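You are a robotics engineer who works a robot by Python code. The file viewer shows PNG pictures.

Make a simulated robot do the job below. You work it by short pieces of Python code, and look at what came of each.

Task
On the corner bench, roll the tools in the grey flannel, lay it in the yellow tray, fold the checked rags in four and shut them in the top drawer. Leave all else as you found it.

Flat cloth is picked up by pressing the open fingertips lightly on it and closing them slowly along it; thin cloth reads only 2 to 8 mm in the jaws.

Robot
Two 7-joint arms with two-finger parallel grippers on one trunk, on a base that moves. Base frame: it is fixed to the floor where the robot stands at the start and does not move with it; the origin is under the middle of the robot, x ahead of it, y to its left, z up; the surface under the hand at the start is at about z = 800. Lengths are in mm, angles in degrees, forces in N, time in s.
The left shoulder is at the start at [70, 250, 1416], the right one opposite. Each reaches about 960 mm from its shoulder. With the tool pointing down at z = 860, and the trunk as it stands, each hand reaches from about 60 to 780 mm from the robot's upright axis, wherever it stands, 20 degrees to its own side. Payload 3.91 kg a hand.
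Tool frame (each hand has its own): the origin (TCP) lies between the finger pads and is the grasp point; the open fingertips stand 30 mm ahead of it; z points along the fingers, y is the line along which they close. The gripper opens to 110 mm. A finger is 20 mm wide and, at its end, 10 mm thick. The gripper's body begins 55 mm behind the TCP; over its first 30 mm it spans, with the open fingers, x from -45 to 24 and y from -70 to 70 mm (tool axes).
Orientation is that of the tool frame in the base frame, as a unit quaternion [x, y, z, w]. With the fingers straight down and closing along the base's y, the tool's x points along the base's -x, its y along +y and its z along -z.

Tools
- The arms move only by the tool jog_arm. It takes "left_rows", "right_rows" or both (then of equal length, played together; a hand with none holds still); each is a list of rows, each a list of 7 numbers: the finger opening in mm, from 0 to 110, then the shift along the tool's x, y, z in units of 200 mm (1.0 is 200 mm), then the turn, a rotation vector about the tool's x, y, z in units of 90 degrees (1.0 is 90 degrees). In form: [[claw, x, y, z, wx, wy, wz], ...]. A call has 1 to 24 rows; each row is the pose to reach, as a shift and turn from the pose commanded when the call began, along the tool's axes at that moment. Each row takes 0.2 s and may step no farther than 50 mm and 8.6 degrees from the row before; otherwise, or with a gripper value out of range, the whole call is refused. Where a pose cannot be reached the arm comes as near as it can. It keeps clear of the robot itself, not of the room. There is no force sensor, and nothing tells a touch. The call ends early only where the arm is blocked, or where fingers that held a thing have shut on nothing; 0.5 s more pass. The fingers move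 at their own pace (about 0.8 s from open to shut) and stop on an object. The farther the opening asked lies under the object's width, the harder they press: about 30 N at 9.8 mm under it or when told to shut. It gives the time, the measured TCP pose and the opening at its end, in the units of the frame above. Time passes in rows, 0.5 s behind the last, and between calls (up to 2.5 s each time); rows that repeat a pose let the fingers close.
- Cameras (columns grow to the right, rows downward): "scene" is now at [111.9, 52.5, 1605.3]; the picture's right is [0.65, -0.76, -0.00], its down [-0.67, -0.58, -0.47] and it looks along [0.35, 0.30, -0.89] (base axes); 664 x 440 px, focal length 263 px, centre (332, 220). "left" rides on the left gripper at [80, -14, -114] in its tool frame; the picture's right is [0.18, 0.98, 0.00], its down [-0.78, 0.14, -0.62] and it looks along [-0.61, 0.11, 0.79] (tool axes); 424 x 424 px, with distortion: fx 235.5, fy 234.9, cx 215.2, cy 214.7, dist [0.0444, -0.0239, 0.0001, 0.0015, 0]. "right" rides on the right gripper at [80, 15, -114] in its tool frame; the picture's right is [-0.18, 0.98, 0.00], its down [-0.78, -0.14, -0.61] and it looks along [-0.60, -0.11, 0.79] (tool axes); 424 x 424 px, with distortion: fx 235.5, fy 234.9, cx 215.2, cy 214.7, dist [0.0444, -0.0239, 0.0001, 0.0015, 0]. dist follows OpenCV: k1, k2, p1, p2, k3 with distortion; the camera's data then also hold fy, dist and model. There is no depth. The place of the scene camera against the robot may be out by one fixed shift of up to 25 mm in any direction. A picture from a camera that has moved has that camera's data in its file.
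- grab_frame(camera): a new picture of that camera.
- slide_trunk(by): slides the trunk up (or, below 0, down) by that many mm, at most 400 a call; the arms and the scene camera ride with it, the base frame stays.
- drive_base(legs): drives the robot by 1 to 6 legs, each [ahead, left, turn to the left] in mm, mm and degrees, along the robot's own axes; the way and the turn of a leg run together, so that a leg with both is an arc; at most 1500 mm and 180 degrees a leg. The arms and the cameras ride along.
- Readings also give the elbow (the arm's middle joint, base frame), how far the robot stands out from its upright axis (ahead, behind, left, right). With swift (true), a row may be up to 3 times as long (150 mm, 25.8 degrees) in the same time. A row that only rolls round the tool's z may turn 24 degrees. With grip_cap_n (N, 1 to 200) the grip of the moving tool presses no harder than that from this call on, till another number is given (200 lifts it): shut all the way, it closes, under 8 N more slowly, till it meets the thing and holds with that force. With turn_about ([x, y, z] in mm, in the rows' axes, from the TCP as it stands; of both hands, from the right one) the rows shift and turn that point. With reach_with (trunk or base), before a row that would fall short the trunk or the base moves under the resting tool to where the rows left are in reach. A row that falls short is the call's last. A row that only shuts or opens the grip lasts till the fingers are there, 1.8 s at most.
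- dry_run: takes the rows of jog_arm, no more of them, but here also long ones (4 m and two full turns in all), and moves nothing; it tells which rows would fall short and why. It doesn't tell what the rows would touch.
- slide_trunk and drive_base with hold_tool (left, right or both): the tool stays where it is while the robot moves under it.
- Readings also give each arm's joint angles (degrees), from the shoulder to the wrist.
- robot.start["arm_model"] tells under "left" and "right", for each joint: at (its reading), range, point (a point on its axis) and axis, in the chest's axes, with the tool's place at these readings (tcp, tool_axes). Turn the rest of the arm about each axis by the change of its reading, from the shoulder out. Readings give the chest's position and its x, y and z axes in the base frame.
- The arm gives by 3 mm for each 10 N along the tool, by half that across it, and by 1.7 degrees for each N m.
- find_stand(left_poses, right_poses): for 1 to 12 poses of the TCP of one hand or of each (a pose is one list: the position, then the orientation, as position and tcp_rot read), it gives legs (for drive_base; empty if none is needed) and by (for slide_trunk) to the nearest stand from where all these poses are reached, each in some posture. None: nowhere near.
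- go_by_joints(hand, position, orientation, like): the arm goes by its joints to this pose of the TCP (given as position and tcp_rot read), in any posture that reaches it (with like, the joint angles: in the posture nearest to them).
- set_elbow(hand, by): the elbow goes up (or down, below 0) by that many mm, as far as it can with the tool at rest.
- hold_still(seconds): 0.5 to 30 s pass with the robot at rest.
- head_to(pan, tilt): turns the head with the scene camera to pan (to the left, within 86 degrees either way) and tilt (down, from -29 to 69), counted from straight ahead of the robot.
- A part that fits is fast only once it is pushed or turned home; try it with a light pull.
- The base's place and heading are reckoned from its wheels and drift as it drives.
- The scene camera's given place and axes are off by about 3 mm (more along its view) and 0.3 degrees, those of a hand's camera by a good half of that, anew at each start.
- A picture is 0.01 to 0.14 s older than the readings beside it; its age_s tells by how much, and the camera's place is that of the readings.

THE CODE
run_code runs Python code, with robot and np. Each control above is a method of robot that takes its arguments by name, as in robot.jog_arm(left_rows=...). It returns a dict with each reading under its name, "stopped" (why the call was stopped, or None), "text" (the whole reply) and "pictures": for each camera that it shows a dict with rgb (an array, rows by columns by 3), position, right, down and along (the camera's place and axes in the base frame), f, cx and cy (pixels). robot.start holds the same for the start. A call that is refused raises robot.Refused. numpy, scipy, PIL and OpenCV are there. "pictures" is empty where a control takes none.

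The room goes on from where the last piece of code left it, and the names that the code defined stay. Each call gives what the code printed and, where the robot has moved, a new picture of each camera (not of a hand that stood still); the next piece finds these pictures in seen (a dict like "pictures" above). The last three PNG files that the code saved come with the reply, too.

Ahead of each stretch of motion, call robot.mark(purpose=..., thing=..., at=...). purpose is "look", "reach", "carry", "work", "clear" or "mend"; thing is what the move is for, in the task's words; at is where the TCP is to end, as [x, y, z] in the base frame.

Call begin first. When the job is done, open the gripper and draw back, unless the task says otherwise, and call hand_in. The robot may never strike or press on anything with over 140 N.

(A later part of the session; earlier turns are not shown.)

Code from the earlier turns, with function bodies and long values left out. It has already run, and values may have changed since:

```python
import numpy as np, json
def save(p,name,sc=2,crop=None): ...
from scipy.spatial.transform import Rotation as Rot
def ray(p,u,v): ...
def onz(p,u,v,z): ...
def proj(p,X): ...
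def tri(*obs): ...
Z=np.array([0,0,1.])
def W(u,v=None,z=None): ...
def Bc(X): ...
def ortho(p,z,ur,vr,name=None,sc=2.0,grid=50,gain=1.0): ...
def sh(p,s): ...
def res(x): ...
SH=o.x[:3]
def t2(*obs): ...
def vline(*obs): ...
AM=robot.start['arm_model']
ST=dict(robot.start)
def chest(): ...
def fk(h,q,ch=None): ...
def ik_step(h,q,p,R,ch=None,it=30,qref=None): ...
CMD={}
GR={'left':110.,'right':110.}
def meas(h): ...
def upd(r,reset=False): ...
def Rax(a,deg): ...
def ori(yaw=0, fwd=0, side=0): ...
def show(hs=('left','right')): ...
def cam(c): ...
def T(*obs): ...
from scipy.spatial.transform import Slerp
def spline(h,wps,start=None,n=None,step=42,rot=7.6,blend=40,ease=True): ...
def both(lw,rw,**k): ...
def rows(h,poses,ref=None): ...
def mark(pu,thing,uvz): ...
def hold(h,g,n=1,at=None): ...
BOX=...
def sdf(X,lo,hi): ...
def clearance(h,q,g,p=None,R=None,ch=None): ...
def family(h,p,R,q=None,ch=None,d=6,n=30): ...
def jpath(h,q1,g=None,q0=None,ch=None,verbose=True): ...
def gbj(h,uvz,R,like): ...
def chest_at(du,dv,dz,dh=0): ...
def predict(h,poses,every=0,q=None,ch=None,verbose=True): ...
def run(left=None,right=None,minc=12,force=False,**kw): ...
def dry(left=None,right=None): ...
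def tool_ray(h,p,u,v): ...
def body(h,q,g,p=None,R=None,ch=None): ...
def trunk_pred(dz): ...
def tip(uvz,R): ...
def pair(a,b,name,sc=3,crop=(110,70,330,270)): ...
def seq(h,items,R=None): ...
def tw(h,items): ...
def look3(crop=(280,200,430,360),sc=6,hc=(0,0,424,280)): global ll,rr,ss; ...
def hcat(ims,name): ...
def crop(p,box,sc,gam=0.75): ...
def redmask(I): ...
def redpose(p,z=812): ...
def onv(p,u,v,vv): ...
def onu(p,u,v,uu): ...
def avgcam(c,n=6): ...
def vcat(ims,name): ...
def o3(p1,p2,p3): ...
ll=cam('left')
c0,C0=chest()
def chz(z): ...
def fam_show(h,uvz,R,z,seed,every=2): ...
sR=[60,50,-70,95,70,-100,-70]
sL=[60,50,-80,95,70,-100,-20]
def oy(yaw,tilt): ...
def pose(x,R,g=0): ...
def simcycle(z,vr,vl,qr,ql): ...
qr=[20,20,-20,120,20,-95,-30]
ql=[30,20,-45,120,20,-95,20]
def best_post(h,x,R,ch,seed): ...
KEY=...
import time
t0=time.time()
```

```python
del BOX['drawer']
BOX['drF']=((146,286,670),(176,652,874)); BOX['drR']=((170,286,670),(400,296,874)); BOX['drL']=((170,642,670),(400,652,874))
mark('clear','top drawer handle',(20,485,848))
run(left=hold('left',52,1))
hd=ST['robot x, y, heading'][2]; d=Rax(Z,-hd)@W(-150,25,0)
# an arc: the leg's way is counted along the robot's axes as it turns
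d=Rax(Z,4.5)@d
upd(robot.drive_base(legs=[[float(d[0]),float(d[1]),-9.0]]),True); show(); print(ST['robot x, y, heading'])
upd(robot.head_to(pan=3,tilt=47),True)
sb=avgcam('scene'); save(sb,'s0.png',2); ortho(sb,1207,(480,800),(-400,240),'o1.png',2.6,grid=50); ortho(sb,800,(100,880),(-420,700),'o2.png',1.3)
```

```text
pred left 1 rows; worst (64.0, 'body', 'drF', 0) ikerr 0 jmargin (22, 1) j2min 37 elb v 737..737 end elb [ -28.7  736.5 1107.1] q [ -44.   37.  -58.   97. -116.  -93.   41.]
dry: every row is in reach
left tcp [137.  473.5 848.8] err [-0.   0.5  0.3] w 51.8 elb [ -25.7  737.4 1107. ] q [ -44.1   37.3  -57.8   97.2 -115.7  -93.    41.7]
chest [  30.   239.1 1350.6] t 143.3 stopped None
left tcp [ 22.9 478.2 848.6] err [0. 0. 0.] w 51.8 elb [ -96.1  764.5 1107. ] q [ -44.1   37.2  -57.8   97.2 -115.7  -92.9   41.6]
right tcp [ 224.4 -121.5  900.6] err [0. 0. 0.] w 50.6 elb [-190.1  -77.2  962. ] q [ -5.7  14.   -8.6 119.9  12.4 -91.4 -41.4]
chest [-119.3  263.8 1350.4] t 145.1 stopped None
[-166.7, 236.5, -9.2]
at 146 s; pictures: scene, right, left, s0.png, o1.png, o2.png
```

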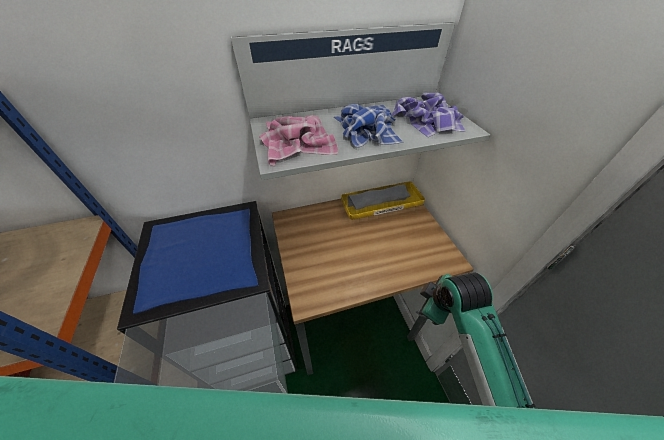

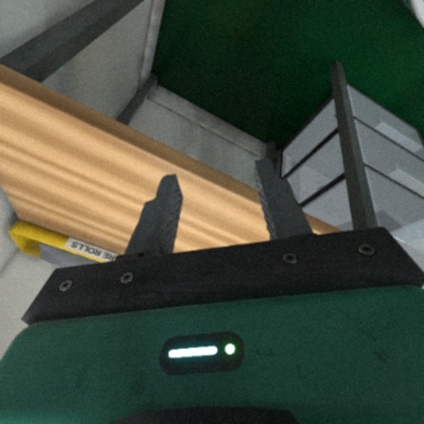

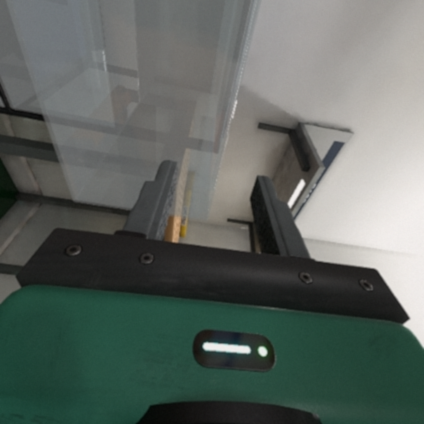

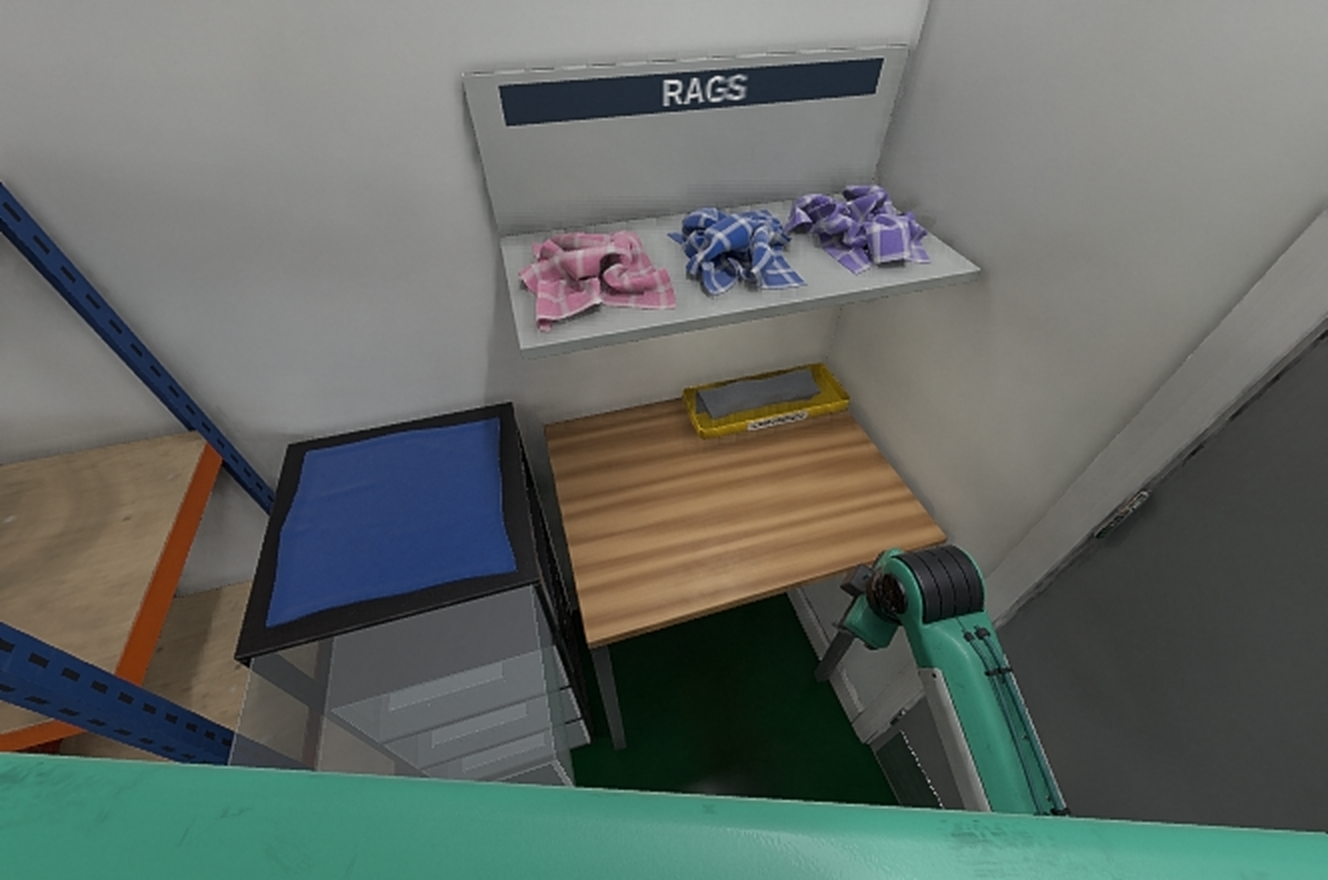

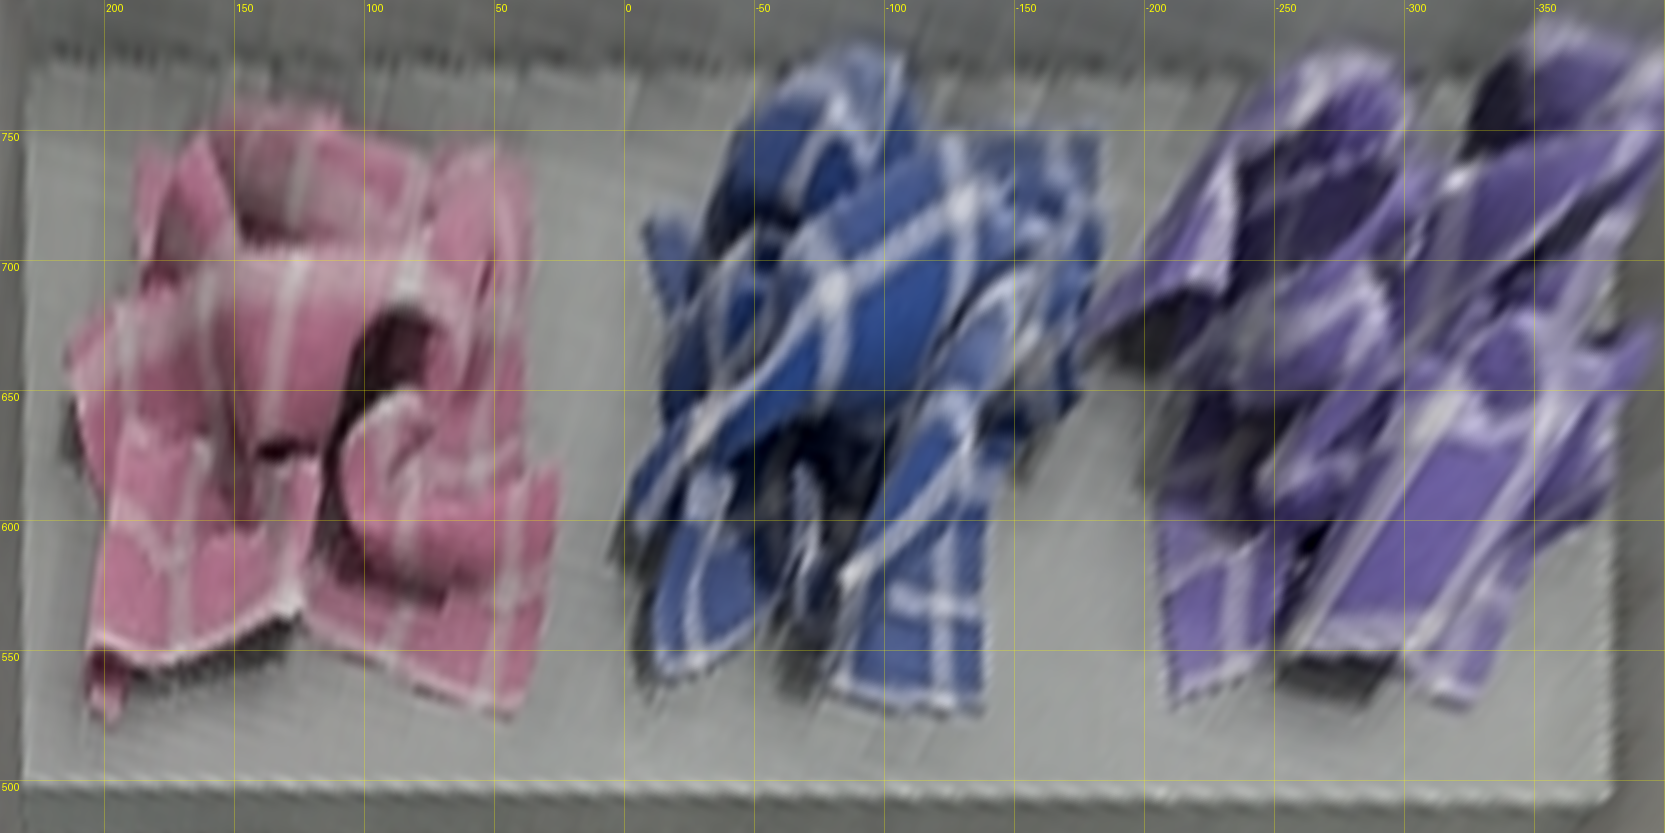

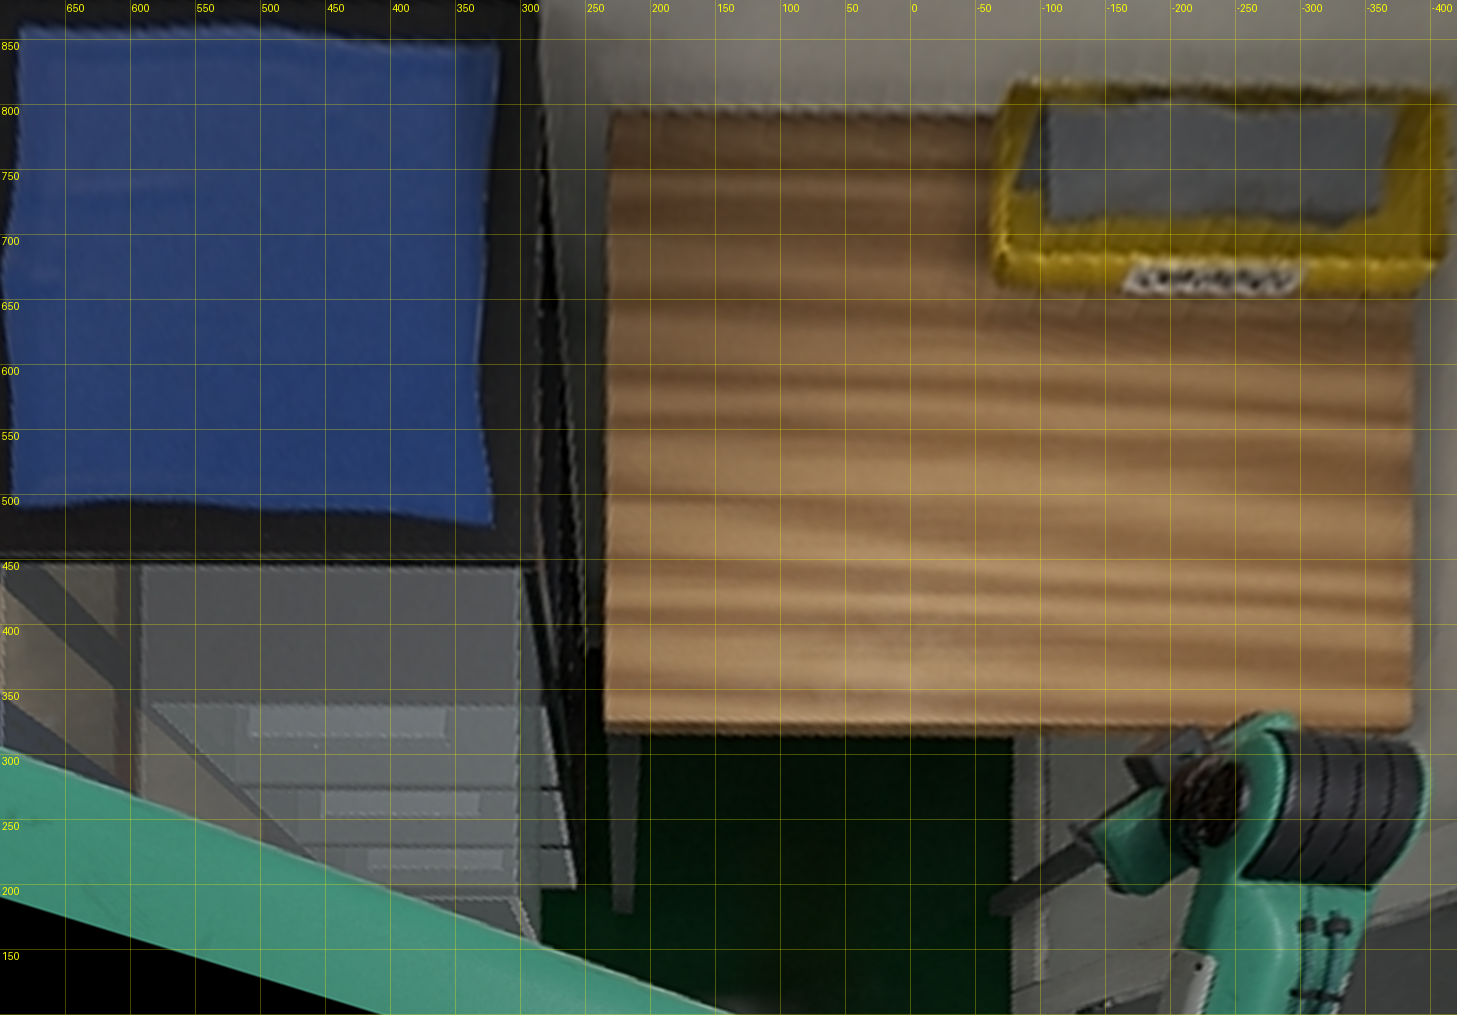

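```python
def cam(c):
    p=robot.grab_frame(camera=c)['pictures'][c]
    return sh(p,Rax(Z,ST['robot x, y, heading'][2])@SH) if c=='scene' else p
c0,C0=chest()
HR=(525,58,1250); HL=(522,192,1255)
RR=oy(25,35); RL=oy(-25,35)
lw=[((90,470,960),None,44),(tip((430,235,1235),RL),RL,44),(tip(HL,RL),RL,44)]
rw=[(tip((430,30,1230),RR),RR,40),(tip(HR,RR),RR,36)]
PP=both(lw,rw,step=46,blend=60)
predict('left',PP['left'],2); predict('right',PP['right'],2); dry(**PP)
```

```text
left 1 tcp [ 60.7 473.5 910.8] elb [ -77.5  792.7 1135.3] q [ -46.   44.  -56.  111. -114.  -90.   34.] (136.2, 'body', 'drF')
  left 3 tcp [108.5 456.1 975.9] elb [ -57.3  809.6 1152.6] q [ -47.   48.  -54.  127. -107.  -85.   28.] (104.6, 'body', 'drF')
  left 5 tcp [ 158.7  421.8 1023.5] elb [ -58.4  796.6 1132.6] q [-44.  45. -51. 141. -91. -79.  21.] (115.7, 'body', 'drF')
  left 7 tcp [ 209.1  386.4 1070. ] elb [ 156.3  711.1 1055.7] q [   7.   45.  -92.  141.  -73. -114.   24.] (110.1, 'upper', 'rack')
  left 9 tcp [ 259.4  351.1 1116.4] elb [129.3 612.8 989.8] q [   6.   27.  -66.  141.  -60. -114.   11.] (51.0, 'upper', 'drF')
  left 11 tcp [ 309.8  315.7 1162.9] elb [ 68.9 381.5 963.5] q [   7.   -9.  -30.  141.  -49. -114.  -25.] (52.1, 'upper', 'drF')
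  left 13 tcp [ 360.1  280.4 1209.4] elb [  90.   279.8 1005.8] q [  17.  -23.  -14.  141.  -40. -114.  -31.] (77.3, 'upper', 'drF')
  left 15 tcp [ 413.6  244.8 1252.8] elb [ 139.3  264.1 1027.8] q [  25.  -23.   -7.  137.  -27. -114.  -18.] (89.5, 'upper', 'drF')
  left 17 tcp [ 488.4  207.7 1275.6] elb [ 204.4  242.3 1074.8] q [  38.  -23.   -0.  121.  -24. -114.  -16.] (113.1, 'body', 'shelf')
 pred left 19 rows; worst (32.5, 'upper', 'drF', 10) ikerr 84 jmargin (0, 2) j2min -23 elb v 238..810 end elb [ 217.8  237.9 1087.6] q [  41.  -23.    1.  117.  -24. -114.  -15.]
  right 1 tcp [ 246.1 -106.1  939.1] elb [-158.3  -72.8  957.6] q [ -1.  12.  -9. 122.  13. -97. -39.] (209.6, 'body', 'bench')
  right 3 tcp [272.  -86.3 987.7] elb [-110.4  -64.8  957.3] q [   5.    8.  -10.  124.   14. -105.  -36.] (213.2, 'body', 'shelf')
  right 5 tcp [ 297.9  -66.4 1036.2] elb [-58.2 -54.8 963.5] q [  12.    4.  -11.  124.   15. -111.  -33.] (172.9, 'body', 'shelf')
  right 7 tcp [ 323.8  -46.6 1084.8] elb [-12.6 -92.3 984.2] q [  20.    7.  -16.  124.   22. -114.  -21.] (136.2, 'body', 'shelf')
  right 9 tcp [ 349.7  -26.8 1133.3] elb [  32.5 -139.7 1020.3] q [  30.   12.  -22.  122.   32. -113.   -8.] (110.8, 'body', 'shelf')
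  right 11 tcp [ 375.6   -7.  1181.9] elb [  79.4 -137.3 1048.8] q [  38.    9.  -24.  119.   36. -115.   -2.] (99.8, 'body', 'shelf')
  right 13 tcp [ 402.6   12.7 1229. ] elb [ 121.1 -129.4 1080.5] q [  45.    6.  -24.  115.   38. -115.    3.] (112.9, 'body', 'shelf')
  right 15 tcp [ 443.1   30.7 1259. ] elb [ 155.2 -112.6 1109.8] q [  50.    2.  -25.  107.   37. -113.    3.] (112.1, 'body', 'shelf')
  right 17 tcp [ 497.    47.1 1272. ] elb [ 182.8  -97.1 1140.7] q [  56.   -1.  -27.   96.   35. -108.    2.] (98.5, 'body', 'shelf')
 pred right 19 rows; worst (98.5, 'body', 'shelf', 17) ikerr 0 jmargin (0, 6) j2min -2 elb v -140..-49 end elb [ 188.6  -93.3 1148.1] q [  57.   -2.  -27.   94.   35. -107.    1.]
dry: left hand would fall short: row 7, 8, 9, 10, 11, 12, 13, 14, 15, 16, 17, 18, 19 (row 7: joint 4 at its end (1 is at the shoulder); short by 20.0 mm and 4.0 degrees; another posture of the arm reaches the last pose; with reach_with the robot looks for a place from which the rows are in reach)
at 146 s; pictures: scene
```

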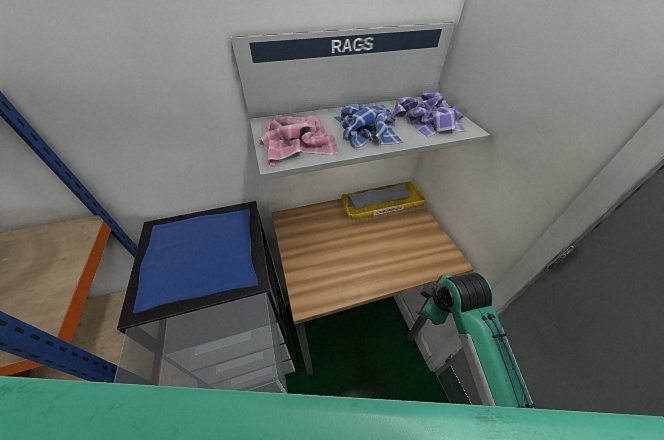

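```python
def simpath(h,poses,q,ch):
    rg=np.array(AM[h]['range']); cm=1e9; jm=1e9; em=0; jj=0
    for p,R,g in poses:
        q,e=ik_step(h,q,p,R,ch); em=max(em,e); cm=min(cm,clearance(h,q,g,p,R,ch)[0])
        m=np.minimum(q-rg[:,0],rg[:,1]-q); m[1]-=8
        if m.min()<jm: jm=m.min(); jj=m.argmin()+1
    return round(jm),int(jj),round(cm),round(em),q
def cyc(h,v0,T0=40):
    s=1 if h=='right' else -1; v1=-40 if h=='right' else 185; R=oy(25*s,T0); st=pose((538,v0,1213),R)
    return [st]+spline(h,tw(h,[((520,v1,1240),R),((445,v1,1215),oy(25*s,T0-3)),((385,v1,1090),oy(25*s,30)),((490,v1,935),oy(25*s,30)),((440,v1,890),oy(25*s,22)),((370,v1,808),oy(25*s,15))]),start=st)
for z in (1350,1420):
  for T0 in (35,45):
    ch=chz(z)
    for h,v0,seed in (('right',58,qr),('left',190,ql),('right',-122,qr),('left',-25,ql)):
        ps=cyc(h,v0,T0); res=[]
        for qq in family(h,ps[0][0],ps[0][1],q=seed,ch=ch,d=7,n=16):
            r=simpath(h,ps,qq,ch); res.append((min(r[0],r[2]/2),r[:4],qq))
        res.sort(key=lambda a:-a[0]); print(z,T0,h,v0,res[0][1],np.round(res[0][2]),Bc(fk(h,res[0][2],ch)[2][3]))
```

```text
1350 35 right 58 (20, 6, 39, 0) [ 65.  12. -48.  91.  53. -89.  13.] [ 174.2 -188.5 1198.8]
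1350 35 left 190 (14, 4, 34, 0) [ 119.   39. -120.  113.   72.  -59.   76.] [ 379.6  595.1 1501. ]
1350 35 right -122 (22, 6, 33, 0) [ 65.  27. -42.  85.  63. -86.  -4.] [ 114.9 -269.6 1211.2]
1350 35 left -25 (14, 4, 34, 0) [ 110.   10. -111.   85.   77.  -63.   77.] [ 398.6  387.8 1479.5]
1350 45 right 58 (27, 6, 43, 0) [ 59.  14. -45.  97.  48. -81.  13.] [ 151.1 -193.9 1163.2]
1350 45 left 190 (13, 3, 34, 0) [ 121.   39. -124.  119.   55.  -57.   90.] [ 375.9  599.2 1505.9]
1350 45 right -122 (22, 6, 49, 0) [ 55.  24. -29.  90.  57. -83.  -9.] [ 100.6 -246.9 1154.2]
1350 45 left -25 (13, 4, 34, 0) [ 108.   11. -111.   91.   61.  -63.   88.] [ 403.7  396.9 1470.3]
1420 35 right 58 (25, 6, 51, 0) [ 58.  13. -49.  91.  48. -85.  11.] [ 152.4 -182.3 1223.5]
1420 35 left 190 (17, 4, 34, 0) [ 105.   41. -113.  113.   60.  -62.   79.] [ 401.7  598.5 1496.4]
1420 35 right -122 (26, 6, 49, 0) [ 58.  26. -41.  85.  59. -82.  -7.] [  97.9 -259.8 1238.1]
1420 35 left -25 (17, 4, 34, 0) [  99.   11. -106.   85.   65.  -66.   79.] [ 416.6  389.1 1477.1]
1420 45 right 58 (30, 2, 49, 0) [ 53.  15. -46.  97.  44. -76.  10.] [ 125.4 -189.8 1194.2]
1420 45 left 190 (14, 4, 34, 0) [ 109.   40. -121.  118.   44.  -59.   93.] [ 398.3  596.3 1514.5]
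1420 45 right -122 (30, 6, 49, 0) [ 49.  25. -31.  90.  55. -76. -11.] [  75.5 -243.7 1193. ]
1420 45 left -25 (14, 4, 34, 0) [ 103.   10. -115.   91.   54.  -61.   93.] [ 411.3  385.8 1502.6]
at 146 s; pictures: none, as the robot has not moved
```

```python
ch=chz(1420)
for h,v0,seed in (('left',190,ql),('right',58,qr)):
    ps=cyc(h,v0,35)
    for qq in family(h,ps[0][0],ps[0][1],q=seed,ch=ch,d=7,n=16):
        r=simpath(h,ps,qq,ch); print(h,r[:4],np.round(qq),Bc(fk(h,qq,ch)[2][3]),'end',np.round(r[4]),Bc(fk(h,r[4],ch)[2][3]))
```

```text
left (6, 3, 34, 0) [ 120.   33. -133.  113.   64.  -48.   88.] [ 384.6  558.5 1584. ] end [  76.   13. -141.   93.   42.  -42.  111.] [ 410.7  416.8 1313.2]
left (11, 3, 34, 0) [ 116.   36. -127.  113.   63.  -53.   85.] [ 392.2  575.1 1555. ] end [  74.   16. -136.   93.   42.  -45.  107.] [ 408.7  436.4 1298.8]
left (15, 3, 34, 0) [ 110.   39. -120.  113.   61.  -58.   82.] [ 397.8  588.4 1525.7] end [  71.   19. -132.   93.   41.  -48.  102.] [ 404.7  455.8 1283.2]
left (17, 4, 34, 0) [ 105.   41. -113.  113.   60.  -62.   79.] [ 401.7  598.5 1496.4] end [  68.   21. -127.   93.   40.  -50.   98.] [ 398.5  474.4 1266.5]
left (17, 4, 34, 0) [  99.   42. -106.  113.   58.  -66.   76.] [ 403.9  605.8 1467.4] end [  64.   23. -121.   93.   39.  -53.   94.] [ 390.2  491.9 1248.9]
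left (17, 4, 34, 0) [ 94.  43. -99. 113.  56. -70.  73.] [ 404.6  610.5 1438.6] end [  60.   25. -116.   93.   38.  -56.   90.] [ 379.7  508.  1230.8]
left (17, 4, 34, 0) [ 88.  43. -92. 113.  55. -74.  71.] [ 404.   612.9 1410.1] end [  56.   27. -110.   93.   36.  -58.   86.] [ 367.2  522.5 1212.2]
left (17, 4, 34, 0) [ 82.  43. -85. 113.  53. -78.  68.] [ 402.1  613.  1381.7] end [  52.   28. -103.   93.   34.  -61.   81.] [ 352.7  535.  1193.4]
left (17, 4, 34, 0) [ 76.  43. -78. 113.  51. -81.  65.] [ 398.8  610.9 1353.3] end [ 47.  29. -97.  93.  32. -63.  77.] [ 336.4  545.6 1174.7]
left (17, 4, 34, 0) [ 71.  42. -71. 113.  48. -85.  62.] [ 394.2  606.3 1324.8] end [ 42.  29. -91.  93.  30. -66.  73.] [ 318.4  554.  1156.2]
left (17, 4, 34, 0) [ 65.  40. -64. 113.  46. -88.  58.] [ 388.   599.1 1296.2] end [ 38.  29. -84.  93.  28. -68.  69.] [ 298.8  560.  1138. ]
left (14, 6, 34, 0) [ 60.  37. -57. 113.  43. -92.  55.] [ 380.3  589.2 1267.6] end [ 33.  28. -78.  93.  26. -70.  65.] [ 277.6  563.7 1120.3]
left (10, 6, 34, 0) [ 55.  35. -51. 113.  39. -95.  51.] [ 370.8  576.3 1239.5] end [ 28.  27. -71.  93.  23. -72.  60.] [ 254.9  564.8 1103.2]
left (6, 6, 34, 0) [ 51.  31. -45. 113.  36. -98.  47.] [ 359.5  560.3 1212.3] end [ 24.  25. -64.  93.  20. -73.  55.] [ 230.8  563.1 1086.9]
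left (3, 6, 34, 0) [  47.   27.  -39.  113.   32. -101.   42.] [ 346.7  541.2 1186.7] end [ 20.  23. -58.  93.  17. -75.  51.] [ 205.4  558.4 1071.7]
left (0, 6, 34, 0) [  43.   23.  -34.  113.   27. -104.   37.] [ 332.3  519.3 1163.4] end [ 15.  20. -52.  93.  14. -76.  46.] [ 179.1  550.6 1057.8]
left (0, 6, 34, 0) [  41.   19.  -29.  113.   23. -107.   32.] [ 316.7  495.  1143.1] end [ 16.  21. -53.  93.  15. -76.  47.] [ 183.5  552.1 1060. ]
left (2, 6, 34, 0) [  38.   14.  -24.  113.   18. -109.   26.] [ 300.1  468.5 1126.1] end [ 18.  22. -55.  93.  16. -76.  48.] [ 193.   555.1 1064.9]
left (1, 6, 34, 0) [  36.    9.  -20.  113.   12. -110.   20.] [ 282.9  440.5 1112.8] end [ 17.  22. -55.  93.  16. -76.  48.] [ 191.9  554.8 1064.3]
left (0, 6, 34, 0) [  35.    4.  -16.  113.    7. -111.   14.] [ 265.2  411.3 1103.4] end [ 16.  21. -53.  93.  15. -76.  46.] [ 182.8  551.9 1059.6]
left (0, 6, 34, 0) [  33.   -1.  -12.  113.    2. -111.    8.] [ 247.4  381.3 1097.9] end [ 16.  20. -52.  93.  14. -76.  46.] [ 180.   550.9 1058.2]
left (0, 6, 34, 17) [  32.   -6.   -8.  113.   -4. -111.    2.] [ 229.5  350.8 1096.4] end [ -1.  -3. -19.  93.  -7. -78.  14.] [  29.6  441.6 1021.6]
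left (1, 6, 34, 16) [  32.  -11.   -4.  113.   -9. -111.   -4.] [ 211.8  320.  1099. ] end [ -3.  -8. -14.  93. -11. -78.   9.] [  10.5  415.7 1024.9]
left (-3, 2, 34, 16) [  32.  -17.   -0.  113.  -15. -110.  -10.] [ 194.5  289.3 1105.6] end [ -4. -13.  -9.  93. -14. -76.   3.] [  -5.9  388.7 1030.9]
left (-8, 2, 34, 5) [  32.  -22.    4.  113.  -20. -108.  -16.] [ 177.7  259.2 1116.5] end [ -4. -17.  -5.  93. -17. -75.  -1.] [ -17.3  365.8 1037.7]
right (0, 3, 28, 0) [ 113.   15. -127.   91.   95.  -29.   32.] [ 168.6 -202.1 1565.1] end [  80.   13. -147.   80.   65.  -19.   49.] [ 190.4 -203.1 1339.4]
right (7, 3, 9, 0) [ 109.   17. -121.   91.   90.  -34.   33.] [ 167.4 -219.5 1539.6] end [  78.   17. -140.   80.   65.  -23.   43.] [ 173.  -222.4 1322.5]
right (14, 3, -6, 0) [ 105.   19. -115.   91.   86.  -39.   32.] [ 166.2 -233.9 1511.9] end [  74.   20. -133.   80.   64.  -28.   38.] [ 154.4 -238.2 1303.7]
right (21, 3, -16, 0) [ 100.   21. -108.   91.   82.  -44.   32.] [ 164.8 -244.9 1482.9] end [  70.   23. -126.   80.   63.  -32.   34.] [ 136.  -249.8 1284.4]
right (28, 3, -22, 0) [  96.   22. -102.   91.   78.  -49.   30.] [ 163.4 -252.3 1453. ] end [  66.   25. -119.   80.   61.  -36.   30.] [ 117.6 -257.8 1264.6]
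right (32, 4, -26, 0) [ 91.  23. -95.  91.  74. -54.  29.] [ 162.  -256.1 1422.7] end [  62.   27. -112.   80.   59.  -40.   26.] [  99.4 -262.5 1244.3]
right (32, 4, -25, 0) [ 86.  23. -88.  91.  71. -58.  27.] [ 160.5 -256.3 1392.2] end [  58.   29. -104.   80.   56.  -44.   23.] [  81.3 -264.  1223.6]
right (32, 4, -22, 0) [ 81.  23. -81.  91.  67. -63.  25.] [ 159.1 -252.9 1361.9] end [ 53.  29. -97.  80.  54. -48.  19.] [  63.4 -262.1 1202.7]
right (32, 4, -16, 0) [ 76.  22. -74.  91.  64. -68.  23.] [ 157.7 -246.  1331.9] end [ 48.  30. -89.  80.  51. -51.  15.] [  46.  -257.1 1181.7]
right (32, 4, -6, 0) [ 71.  20. -68.  91.  60. -72.  20.] [ 156.2 -235.4 1302.7] end [ 43.  29. -81.  80.  48. -55.  12.] [  29.  -248.6 1160.6]
right (32, 4, 8, 0) [ 66.  18. -61.  91.  56. -76.  17.] [ 154.9 -221.2 1274.6] end [ 38.  28. -73.  80.  45. -58.   8.] [  12.7 -236.6 1139.9]
right (30, 6, 27, 0) [ 62.  16. -55.  91.  52. -81.  14.] [ 153.6 -203.4 1248. ] end [ 33.  27. -65.  80.  42. -62.   4.] [  -2.5 -221.1 1119.6]
right (25, 6, 51, 0) [ 58.  13. -49.  91.  48. -85.  11.] [ 152.4 -182.3 1223.5] end [ 29.  24. -58.  80.  38. -65.  -1.] [ -16.4 -201.9 1100.4]
right (20, 6, 62, 0) [ 54.   9. -43.  91.  43. -89.   7.] [ 151.3 -157.9 1201.7] end [ 25.  22. -50.  80.  34. -68.  -5.] [ -28.4 -179.5 1082.7]
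right (15, 6, 62, 0) [ 51.   5. -37.  91.  38. -92.   3.] [ 150.3 -130.9 1182.9] end [ 21.  18. -43.  80.  30. -71. -10.] [ -38.2 -154.1 1067.1]
right (11, 6, 62, 0) [ 48.   1. -32.  91.  33. -95.  -1.] [ 149.5 -101.7 1167.7] end [ 18.  14. -36.  80.  26. -73. -15.] [ -45.5 -126.5 1054. ]
right (7, 6, 62, 0) [ 46.  -3. -27.  91.  28. -98.  -6.] [ 148.9  -70.9 1156.3] end [ 15.  10. -29.  80.  21. -75. -20.] [ -50.1  -97.1 1043.7]
right (4, 6, 62, 0) [  44.   -8.  -22.   91.   22. -100.  -11.] [ 148.5  -39.  1148.9] end [ 13.   6. -23.  80.  17. -77. -25.] [ -52.   -66.7 1036.4]
right (1, 6, 62, 0) [  42.  -12.  -17.   91.   16. -102.  -16.] [ 148.3   -6.8 1145.5] end [ 12.   2. -17.  80.  12. -78. -30.] [ -51.1  -35.8 1032.2]
right (-2, 2, 62, 0) [  41.  -17.  -12.   91.   10. -103.  -21.] [ 148.2   25.3 1146.2] end [ 12.   4. -20.  80.  15. -78. -27.] [ -51.9  -52.  1034. ]
right (-7, 2, 62, 0) [  40.  -22.   -7.   91.    4. -104.  -26.] [ 148.4   56.8 1150.7] end [ 11.  -1. -14.  80.  10. -79. -32.] [ -49.7  -21.4 1031.4]
at 146 s; pictures: none, as the robot has not moved
```

```python
import inspect
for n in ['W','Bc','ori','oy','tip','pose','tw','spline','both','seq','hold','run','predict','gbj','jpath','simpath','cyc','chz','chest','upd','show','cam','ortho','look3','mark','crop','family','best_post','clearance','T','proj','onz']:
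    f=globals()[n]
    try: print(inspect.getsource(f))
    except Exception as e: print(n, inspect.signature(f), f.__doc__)
print(BOX)
show()
```

```text
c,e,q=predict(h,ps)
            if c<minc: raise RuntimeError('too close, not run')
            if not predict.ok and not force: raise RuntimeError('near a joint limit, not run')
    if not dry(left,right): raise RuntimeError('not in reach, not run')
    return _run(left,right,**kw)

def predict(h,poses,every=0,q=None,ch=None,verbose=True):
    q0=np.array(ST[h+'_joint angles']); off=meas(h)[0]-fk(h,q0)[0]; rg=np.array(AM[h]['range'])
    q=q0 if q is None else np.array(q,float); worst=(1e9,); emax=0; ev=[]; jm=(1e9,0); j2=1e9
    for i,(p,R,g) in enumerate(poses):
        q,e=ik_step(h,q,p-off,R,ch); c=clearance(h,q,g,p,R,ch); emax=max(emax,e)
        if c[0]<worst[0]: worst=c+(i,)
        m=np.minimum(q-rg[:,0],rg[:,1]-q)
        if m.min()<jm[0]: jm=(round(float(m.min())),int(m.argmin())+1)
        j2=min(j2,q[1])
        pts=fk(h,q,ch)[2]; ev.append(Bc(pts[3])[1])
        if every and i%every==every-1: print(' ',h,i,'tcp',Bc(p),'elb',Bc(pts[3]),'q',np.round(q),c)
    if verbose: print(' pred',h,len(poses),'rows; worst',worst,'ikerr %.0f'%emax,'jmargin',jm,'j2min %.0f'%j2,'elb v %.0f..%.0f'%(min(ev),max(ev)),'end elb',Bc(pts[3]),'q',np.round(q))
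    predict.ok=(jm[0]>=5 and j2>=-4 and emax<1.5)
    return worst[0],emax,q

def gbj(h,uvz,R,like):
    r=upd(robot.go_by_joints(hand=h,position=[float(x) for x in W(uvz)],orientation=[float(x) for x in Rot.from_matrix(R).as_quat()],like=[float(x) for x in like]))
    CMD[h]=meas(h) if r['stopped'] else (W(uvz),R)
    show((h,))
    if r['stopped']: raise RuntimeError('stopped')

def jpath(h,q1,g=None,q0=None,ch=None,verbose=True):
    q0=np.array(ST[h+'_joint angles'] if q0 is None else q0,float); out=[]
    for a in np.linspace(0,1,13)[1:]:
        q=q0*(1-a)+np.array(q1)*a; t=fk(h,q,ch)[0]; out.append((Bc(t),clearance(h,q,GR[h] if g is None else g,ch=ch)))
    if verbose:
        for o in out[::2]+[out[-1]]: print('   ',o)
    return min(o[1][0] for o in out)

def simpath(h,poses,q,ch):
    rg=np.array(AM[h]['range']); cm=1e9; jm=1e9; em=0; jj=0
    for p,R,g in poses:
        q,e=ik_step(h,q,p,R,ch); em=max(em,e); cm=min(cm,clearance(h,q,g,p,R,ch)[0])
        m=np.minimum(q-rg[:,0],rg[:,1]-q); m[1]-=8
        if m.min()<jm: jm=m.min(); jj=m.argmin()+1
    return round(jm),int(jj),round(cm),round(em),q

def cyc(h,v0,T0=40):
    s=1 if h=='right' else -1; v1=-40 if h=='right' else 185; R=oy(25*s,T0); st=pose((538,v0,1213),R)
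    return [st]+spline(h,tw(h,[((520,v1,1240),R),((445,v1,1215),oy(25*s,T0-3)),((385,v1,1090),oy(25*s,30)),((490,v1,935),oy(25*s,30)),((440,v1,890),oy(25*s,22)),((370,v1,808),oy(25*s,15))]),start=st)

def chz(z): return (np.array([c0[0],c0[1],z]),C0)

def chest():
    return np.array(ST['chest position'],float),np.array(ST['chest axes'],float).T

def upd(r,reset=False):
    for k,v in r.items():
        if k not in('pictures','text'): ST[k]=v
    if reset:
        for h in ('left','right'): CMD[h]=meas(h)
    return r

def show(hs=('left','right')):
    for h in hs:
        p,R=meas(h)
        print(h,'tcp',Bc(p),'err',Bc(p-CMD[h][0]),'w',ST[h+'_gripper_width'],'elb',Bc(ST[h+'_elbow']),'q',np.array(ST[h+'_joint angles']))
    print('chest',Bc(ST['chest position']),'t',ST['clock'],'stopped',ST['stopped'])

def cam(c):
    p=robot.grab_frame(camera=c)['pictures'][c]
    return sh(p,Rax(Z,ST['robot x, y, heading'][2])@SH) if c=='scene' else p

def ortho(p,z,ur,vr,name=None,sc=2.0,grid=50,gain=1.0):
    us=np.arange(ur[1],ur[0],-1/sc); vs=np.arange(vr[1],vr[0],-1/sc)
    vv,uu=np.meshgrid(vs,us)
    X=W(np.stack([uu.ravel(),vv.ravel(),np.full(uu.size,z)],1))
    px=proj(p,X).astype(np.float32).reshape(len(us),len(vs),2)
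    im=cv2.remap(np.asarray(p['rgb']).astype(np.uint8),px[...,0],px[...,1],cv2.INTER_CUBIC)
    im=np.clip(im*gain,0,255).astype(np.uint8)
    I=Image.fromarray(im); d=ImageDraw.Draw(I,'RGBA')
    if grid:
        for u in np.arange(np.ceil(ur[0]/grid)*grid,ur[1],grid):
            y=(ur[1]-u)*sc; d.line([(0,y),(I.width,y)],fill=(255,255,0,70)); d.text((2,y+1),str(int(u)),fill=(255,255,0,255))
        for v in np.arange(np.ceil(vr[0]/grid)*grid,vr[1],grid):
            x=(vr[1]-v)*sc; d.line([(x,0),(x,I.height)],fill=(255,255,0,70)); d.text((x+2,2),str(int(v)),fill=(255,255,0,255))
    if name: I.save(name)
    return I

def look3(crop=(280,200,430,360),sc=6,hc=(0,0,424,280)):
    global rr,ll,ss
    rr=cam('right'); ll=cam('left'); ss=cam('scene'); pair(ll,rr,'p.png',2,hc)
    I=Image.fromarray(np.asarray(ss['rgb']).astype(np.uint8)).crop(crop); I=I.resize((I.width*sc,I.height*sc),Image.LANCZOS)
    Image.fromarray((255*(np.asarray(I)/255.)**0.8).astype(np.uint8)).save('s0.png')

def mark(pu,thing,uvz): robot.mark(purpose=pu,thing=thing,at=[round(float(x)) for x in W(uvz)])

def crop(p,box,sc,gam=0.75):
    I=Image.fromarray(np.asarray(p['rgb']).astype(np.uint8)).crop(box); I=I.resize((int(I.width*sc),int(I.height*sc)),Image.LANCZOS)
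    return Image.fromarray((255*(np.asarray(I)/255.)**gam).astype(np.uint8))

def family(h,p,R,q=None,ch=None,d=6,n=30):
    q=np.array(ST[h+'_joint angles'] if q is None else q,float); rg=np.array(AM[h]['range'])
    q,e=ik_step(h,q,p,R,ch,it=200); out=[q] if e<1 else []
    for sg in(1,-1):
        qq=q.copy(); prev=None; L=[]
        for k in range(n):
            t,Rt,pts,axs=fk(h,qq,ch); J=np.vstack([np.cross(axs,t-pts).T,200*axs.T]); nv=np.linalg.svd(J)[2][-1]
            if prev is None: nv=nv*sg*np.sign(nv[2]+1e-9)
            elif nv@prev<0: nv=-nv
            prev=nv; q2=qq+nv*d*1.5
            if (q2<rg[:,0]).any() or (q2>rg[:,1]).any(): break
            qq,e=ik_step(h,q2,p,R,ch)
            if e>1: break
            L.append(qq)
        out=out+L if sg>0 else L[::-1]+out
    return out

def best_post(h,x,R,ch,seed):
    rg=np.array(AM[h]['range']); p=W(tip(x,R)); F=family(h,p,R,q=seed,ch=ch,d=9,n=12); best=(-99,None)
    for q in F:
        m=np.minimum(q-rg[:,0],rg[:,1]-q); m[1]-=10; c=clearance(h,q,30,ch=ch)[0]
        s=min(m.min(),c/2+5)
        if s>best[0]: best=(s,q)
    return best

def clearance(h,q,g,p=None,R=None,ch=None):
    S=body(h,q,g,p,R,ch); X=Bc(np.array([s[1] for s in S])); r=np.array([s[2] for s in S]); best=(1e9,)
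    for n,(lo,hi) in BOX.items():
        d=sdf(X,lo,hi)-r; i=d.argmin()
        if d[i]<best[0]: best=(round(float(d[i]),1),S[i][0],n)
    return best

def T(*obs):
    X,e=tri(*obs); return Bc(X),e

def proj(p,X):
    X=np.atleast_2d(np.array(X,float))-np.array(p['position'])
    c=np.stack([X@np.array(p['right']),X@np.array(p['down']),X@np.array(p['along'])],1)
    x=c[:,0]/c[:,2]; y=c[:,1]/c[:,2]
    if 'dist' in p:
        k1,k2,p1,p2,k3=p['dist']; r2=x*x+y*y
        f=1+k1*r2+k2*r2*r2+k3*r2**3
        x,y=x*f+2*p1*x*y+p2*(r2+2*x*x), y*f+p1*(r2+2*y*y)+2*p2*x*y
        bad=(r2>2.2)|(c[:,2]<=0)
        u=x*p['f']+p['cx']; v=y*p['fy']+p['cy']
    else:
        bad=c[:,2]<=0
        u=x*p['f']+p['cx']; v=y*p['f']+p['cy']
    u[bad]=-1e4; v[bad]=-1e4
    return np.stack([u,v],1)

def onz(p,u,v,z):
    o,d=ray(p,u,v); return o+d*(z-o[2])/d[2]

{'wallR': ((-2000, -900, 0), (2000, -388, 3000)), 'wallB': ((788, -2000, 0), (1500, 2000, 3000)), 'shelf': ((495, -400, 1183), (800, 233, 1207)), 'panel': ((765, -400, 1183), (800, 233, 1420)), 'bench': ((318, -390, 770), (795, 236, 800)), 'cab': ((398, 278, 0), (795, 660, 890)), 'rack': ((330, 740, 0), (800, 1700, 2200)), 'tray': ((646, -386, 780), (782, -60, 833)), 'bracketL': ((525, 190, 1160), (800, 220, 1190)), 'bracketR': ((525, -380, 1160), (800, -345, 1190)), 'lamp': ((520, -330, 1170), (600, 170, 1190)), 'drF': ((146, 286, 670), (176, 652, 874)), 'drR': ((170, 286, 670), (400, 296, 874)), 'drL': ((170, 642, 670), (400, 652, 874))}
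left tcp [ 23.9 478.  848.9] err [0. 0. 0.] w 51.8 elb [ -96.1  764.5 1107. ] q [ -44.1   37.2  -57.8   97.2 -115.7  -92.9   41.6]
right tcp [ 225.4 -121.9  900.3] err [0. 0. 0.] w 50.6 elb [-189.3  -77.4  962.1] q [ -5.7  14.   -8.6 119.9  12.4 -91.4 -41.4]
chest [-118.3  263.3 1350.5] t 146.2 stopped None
at 146 s; pictures: none, as the robot has not moved
```

```python
ss=cam('scene'); crop(ss,(0,0,664,440),2,0.8).save('s0.png')
ortho(ss,1207,(450,800),(-400,260),'o.png',sc=2)
```

```text
at 146 s; pictures: s0.png, o.png
```

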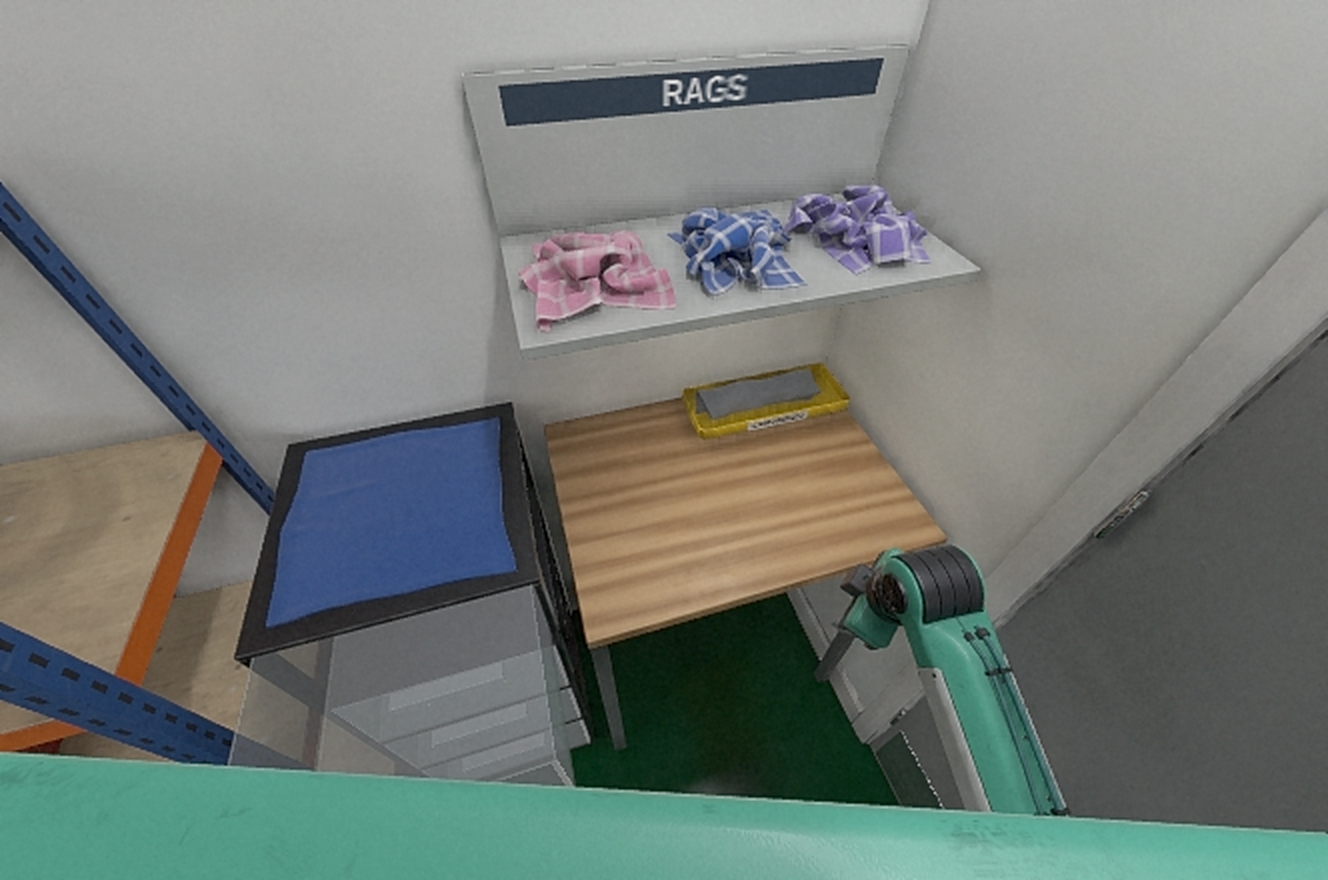

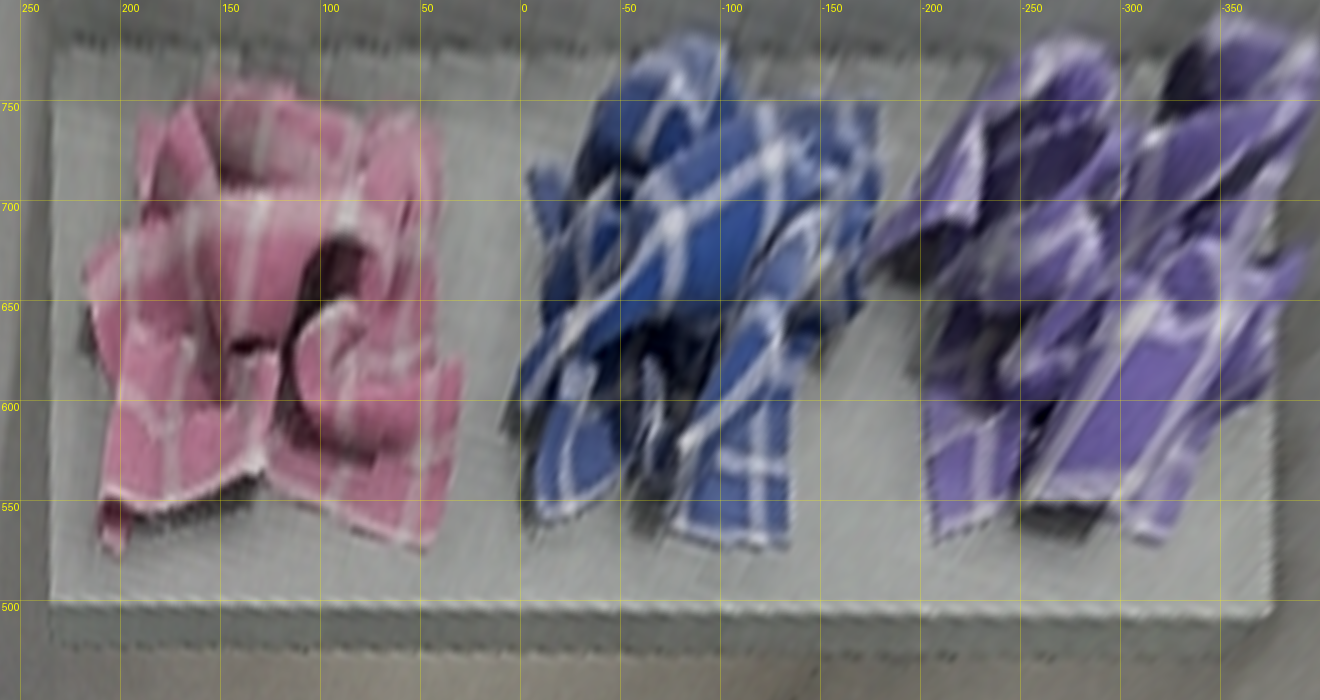

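```python
c0,C0=chest(); ch=chz(c0[2]+70)
RR=oy(25,35); RL=oy(-25,35)
for h,x,R,like in (('right',(520,60,1252),RR,[58,13,-49,91,48,-85,11]),('left',(518,190,1255),RL,[65,40,-64,113,46,-88,58])):
    q,e=ik_step(h,like,W(tip(x,R)),R,ch,it=100); print(h,np.round(q),e)
    print(jpath(h,q,ch=ch,g=50))
print(AM['left']['range'])
```

```text
right [ 60.  13. -48.  95.  50. -89.  14.] 0.00907405190220165
    (array([ 262.4, -105.1,  989.9]), (221.0, 'body', 'shelf'))
    (array([ 333.3,  -70.1, 1035.1]), (144.4, 'body', 'shelf'))
    (array([ 391. ,  -35.8, 1086.8]), (74.9, 'body', 'shelf'))
    (array([ 435.9,   -4.1, 1141.2]), (30.4, 'body', 'shelf'))
    (array([ 469.7,   23.2, 1195.9]), (49.5, 'body', 'shelf'))
    (array([ 494.6,   44.6, 1249.8]), (77.5, 'body', 'shelf'))
    (array([ 504.4,   52.7, 1276.6]), (101.8, 'body', 'shelf'))
30.4
left [ 69.  39. -62. 117.  49. -94.  60.] 0.014979439794130581
    (array([103. , 471.8, 897.7]), (99.1, 'body', 'drF'))
    (array([253.6, 449. , 885.4]), (-13.7, 'body', 'drF'))
    (array([379.9, 405.4, 913. ]), (41.6, 'cam', 'drF'))
    (array([473.7, 343.7, 980.6]), (68.0, 'upper', 'rack'))
    (array([ 524.3,  275.4, 1084.9]), (20.5, 'body', 'shelf'))
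    (array([ 523.1,  217.3, 1213. ]), (41.4, 'body', 'shelf'))
    (array([ 502.4,  197.3, 1279.6]), (80.6, 'upper', 'rack'))
-20.6
[[-66.0, 170.0], [-23.0, 147.0], [-147.0, 147.0], [2.0, 144.0], [-164.0, 164.0], [-115.0, 115.0], [-172.0, 172.0]]
at 146 s; pictures: none, as the robot has not moved
```

```python
def lift(h,dz): return (CMD[h][0]+np.array([0,0,dz]),CMD[h][1],GR[h])
st=lift('left',70); ql0=np.array(ST['left_joint angles'])
Rend=RL
def sl(Ra,Rb,a): return Slerp([0,1],Rot.from_matrix([Ra,Rb]))(a).as_matrix()
for mid in [((250,470,1000),0.3,(420,330,1200),0.75),((250,470,1000),0.5,(420,330,1200),0.9),((300,520,1020),0.4,(450,330,1250),0.9),((200,480,1000),0.15,(420,330,1200),0.6)]:
    ps=spline('left',[(mid[0],sl(st[1],Rend,mid[1])),(mid[2],sl(st[1],Rend,mid[3])),(tip((518,190,1255),Rend),Rend)],start=st)
    predict('left',ps,every=5,q=ql0,ch=ch)
st=lift('right',70)
ps=spline('right',[((380,-30,1200),sl(st[1],RR,.7)),(tip((470,40,1265),RR),RR),(tip((520,60,1252),RR),RR)],start=st)
predict('right',ps,every=4,ch=ch)
```

```text
left 4 tcp [204.9 471.6 983.8] elb [ -13.5  807.1 1205. ] q [-39.  50. -46. 125. -83. -76.  40.] (65.6, 'body', 'drF')
  left 9 tcp [ 342.1  394.1 1108.4] elb [ 149.5  764.8 1175.2] q [ -0.  54. -48. 143. -26. -88.  31.] (114.5, 'upper', 'rack')
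  left 14 tcp [ 454.2  274.9 1233.1] elb [ 361.6  666.6 1310.9] q [ 64.  50. -69. 132.  38. -95.  59.] (7.4, 'upper', 'rack')
 pred left 18 rows; worst (-43.9, 'upper', 'rack', 11) ikerr 16 jmargin (1, 4) j2min 39 elb v 593..810 end elb [ 396.3  592.9 1316. ] q [ 69.  39. -62. 117.  49. -94.  61.]
  left 4 tcp [184.1 472.3 976.4] elb [ -20.7  809.5 1210.3] q [-41.  50. -46. 127. -77. -76.  46.] (74.3, 'body', 'drF')
  left 9 tcp [ 322.7  410.2 1085.5] elb [ 339.1  710.2 1332.6] q [  70.   58. -131.  141.  -12.  -95.   83.] (-36.2, 'upper', 'rack')
  left 14 tcp [ 436.1  304.  1215.5] elb [ 359.1  658.1 1552. ] q [ 121.   48. -137.  136.   45.  -62.   92.] (15.9, 'upper', 'rack')
 pred left 19 rows; worst (-36.2, 'upper', 'rack', 9) ikerr 39 jmargin (0, 4) j2min 35 elb v 578..818 end elb [ 376.1  577.9 1591.2] q [ 122.   35. -127.  117.   68.  -54.   85.]
  left 4 tcp [198.2 504.5 982.7] elb [   0.9  825.  1232.9] q [-42.  55. -45. 125. -82. -78.  46.] (66.6, 'body', 'drF')
  left 9 tcp [ 342.4  466.3 1085. ] elb [ 104.8  830.3 1257.5] q [-24.  66. -29. 144. -26. -74.  40.] (145.7, 'fore', 'rack')
  left 14 tcp [ 434.   350.3 1225.4] elb [ 318.2  748.  1389.7] q [ 79.  66. -89. 140.  39. -82.  64.] (-54.2, 'upper', 'rack')
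  left 19 tcp [ 502.4  197.3 1279.6] elb [ 404.2  611.1 1399.8] q [ 85.  43. -82. 117.  57. -83.  69.] (62.9, 'upper', 'rack')
 pred left 20 rows; worst (-54.2, 'upper', 'rack', 14) ikerr 19 jmargin (0, 4) j2min 40 elb v 611..843 end elb [ 404.2  611.1 1399.8] q [ 85.  43. -82. 117.  57. -83.  69.]
  left 4 tcp [193.2 476.5 999.1] elb [ -14.1  812.3 1213.3] q [-40.  51. -47. 124. -90. -79.  37.] (76.4, 'body', 'drF')
  left 9 tcp [ 331.7  390.2 1119.7] elb [ 128.3  759.6 1160. ] q [ -4.  51. -49. 144. -39. -88.  22.] (135.7, 'upper', 'rack')
  left 14 tcp [ 447.6  285.6 1226.6] elb [ 352.4  663.7 1282.1] q [  58.   49.  -67.  135.   26. -100.   49.] (10.3, 'upper', 'rack')
 pred left 19 rows; worst (-33.8, 'upper', 'rack', 11) ikerr 15 jmargin (0, 4) j2min 36 elb v 578..812 end elb [ 388.5  578.1 1279.6] q [ 63.  36. -54. 117.  45. -98.  56.]
  right 3 tcp [ 301.3  -76.8 1083.1] elb [ -70.4  -59.6 1031.8] q [  10.    5.  -10.  122.   15. -107.  -35.] (155.5, 'body', 'shelf')
  right 7 tcp [ 386.1  -24.1 1206.6] elb [  57.9  -98.2 1089.4] q [  31.    5.  -19.  116.   27. -113.  -14.] (105.5, 'body', 'shelf')
  right 11 tcp [ 488.2   46.3 1280.8] elb [ 151.6  -46.  1154. ] q [  45.   -7.  -21.   99.   24. -108.   -8.] (109.2, 'body', 'shelf')
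 pred right 13 rows; worst (101.8, 'body', 'shelf', 12) ikerr 0 jmargin (1, 6) j2min -8 elb v -98..-42 end elb [ 157.1  -42.  1159.4] q [  46.   -8.  -21.   96.   23. -106.   -8.]
at 146 s; pictures: none, as the robot has not moved
```

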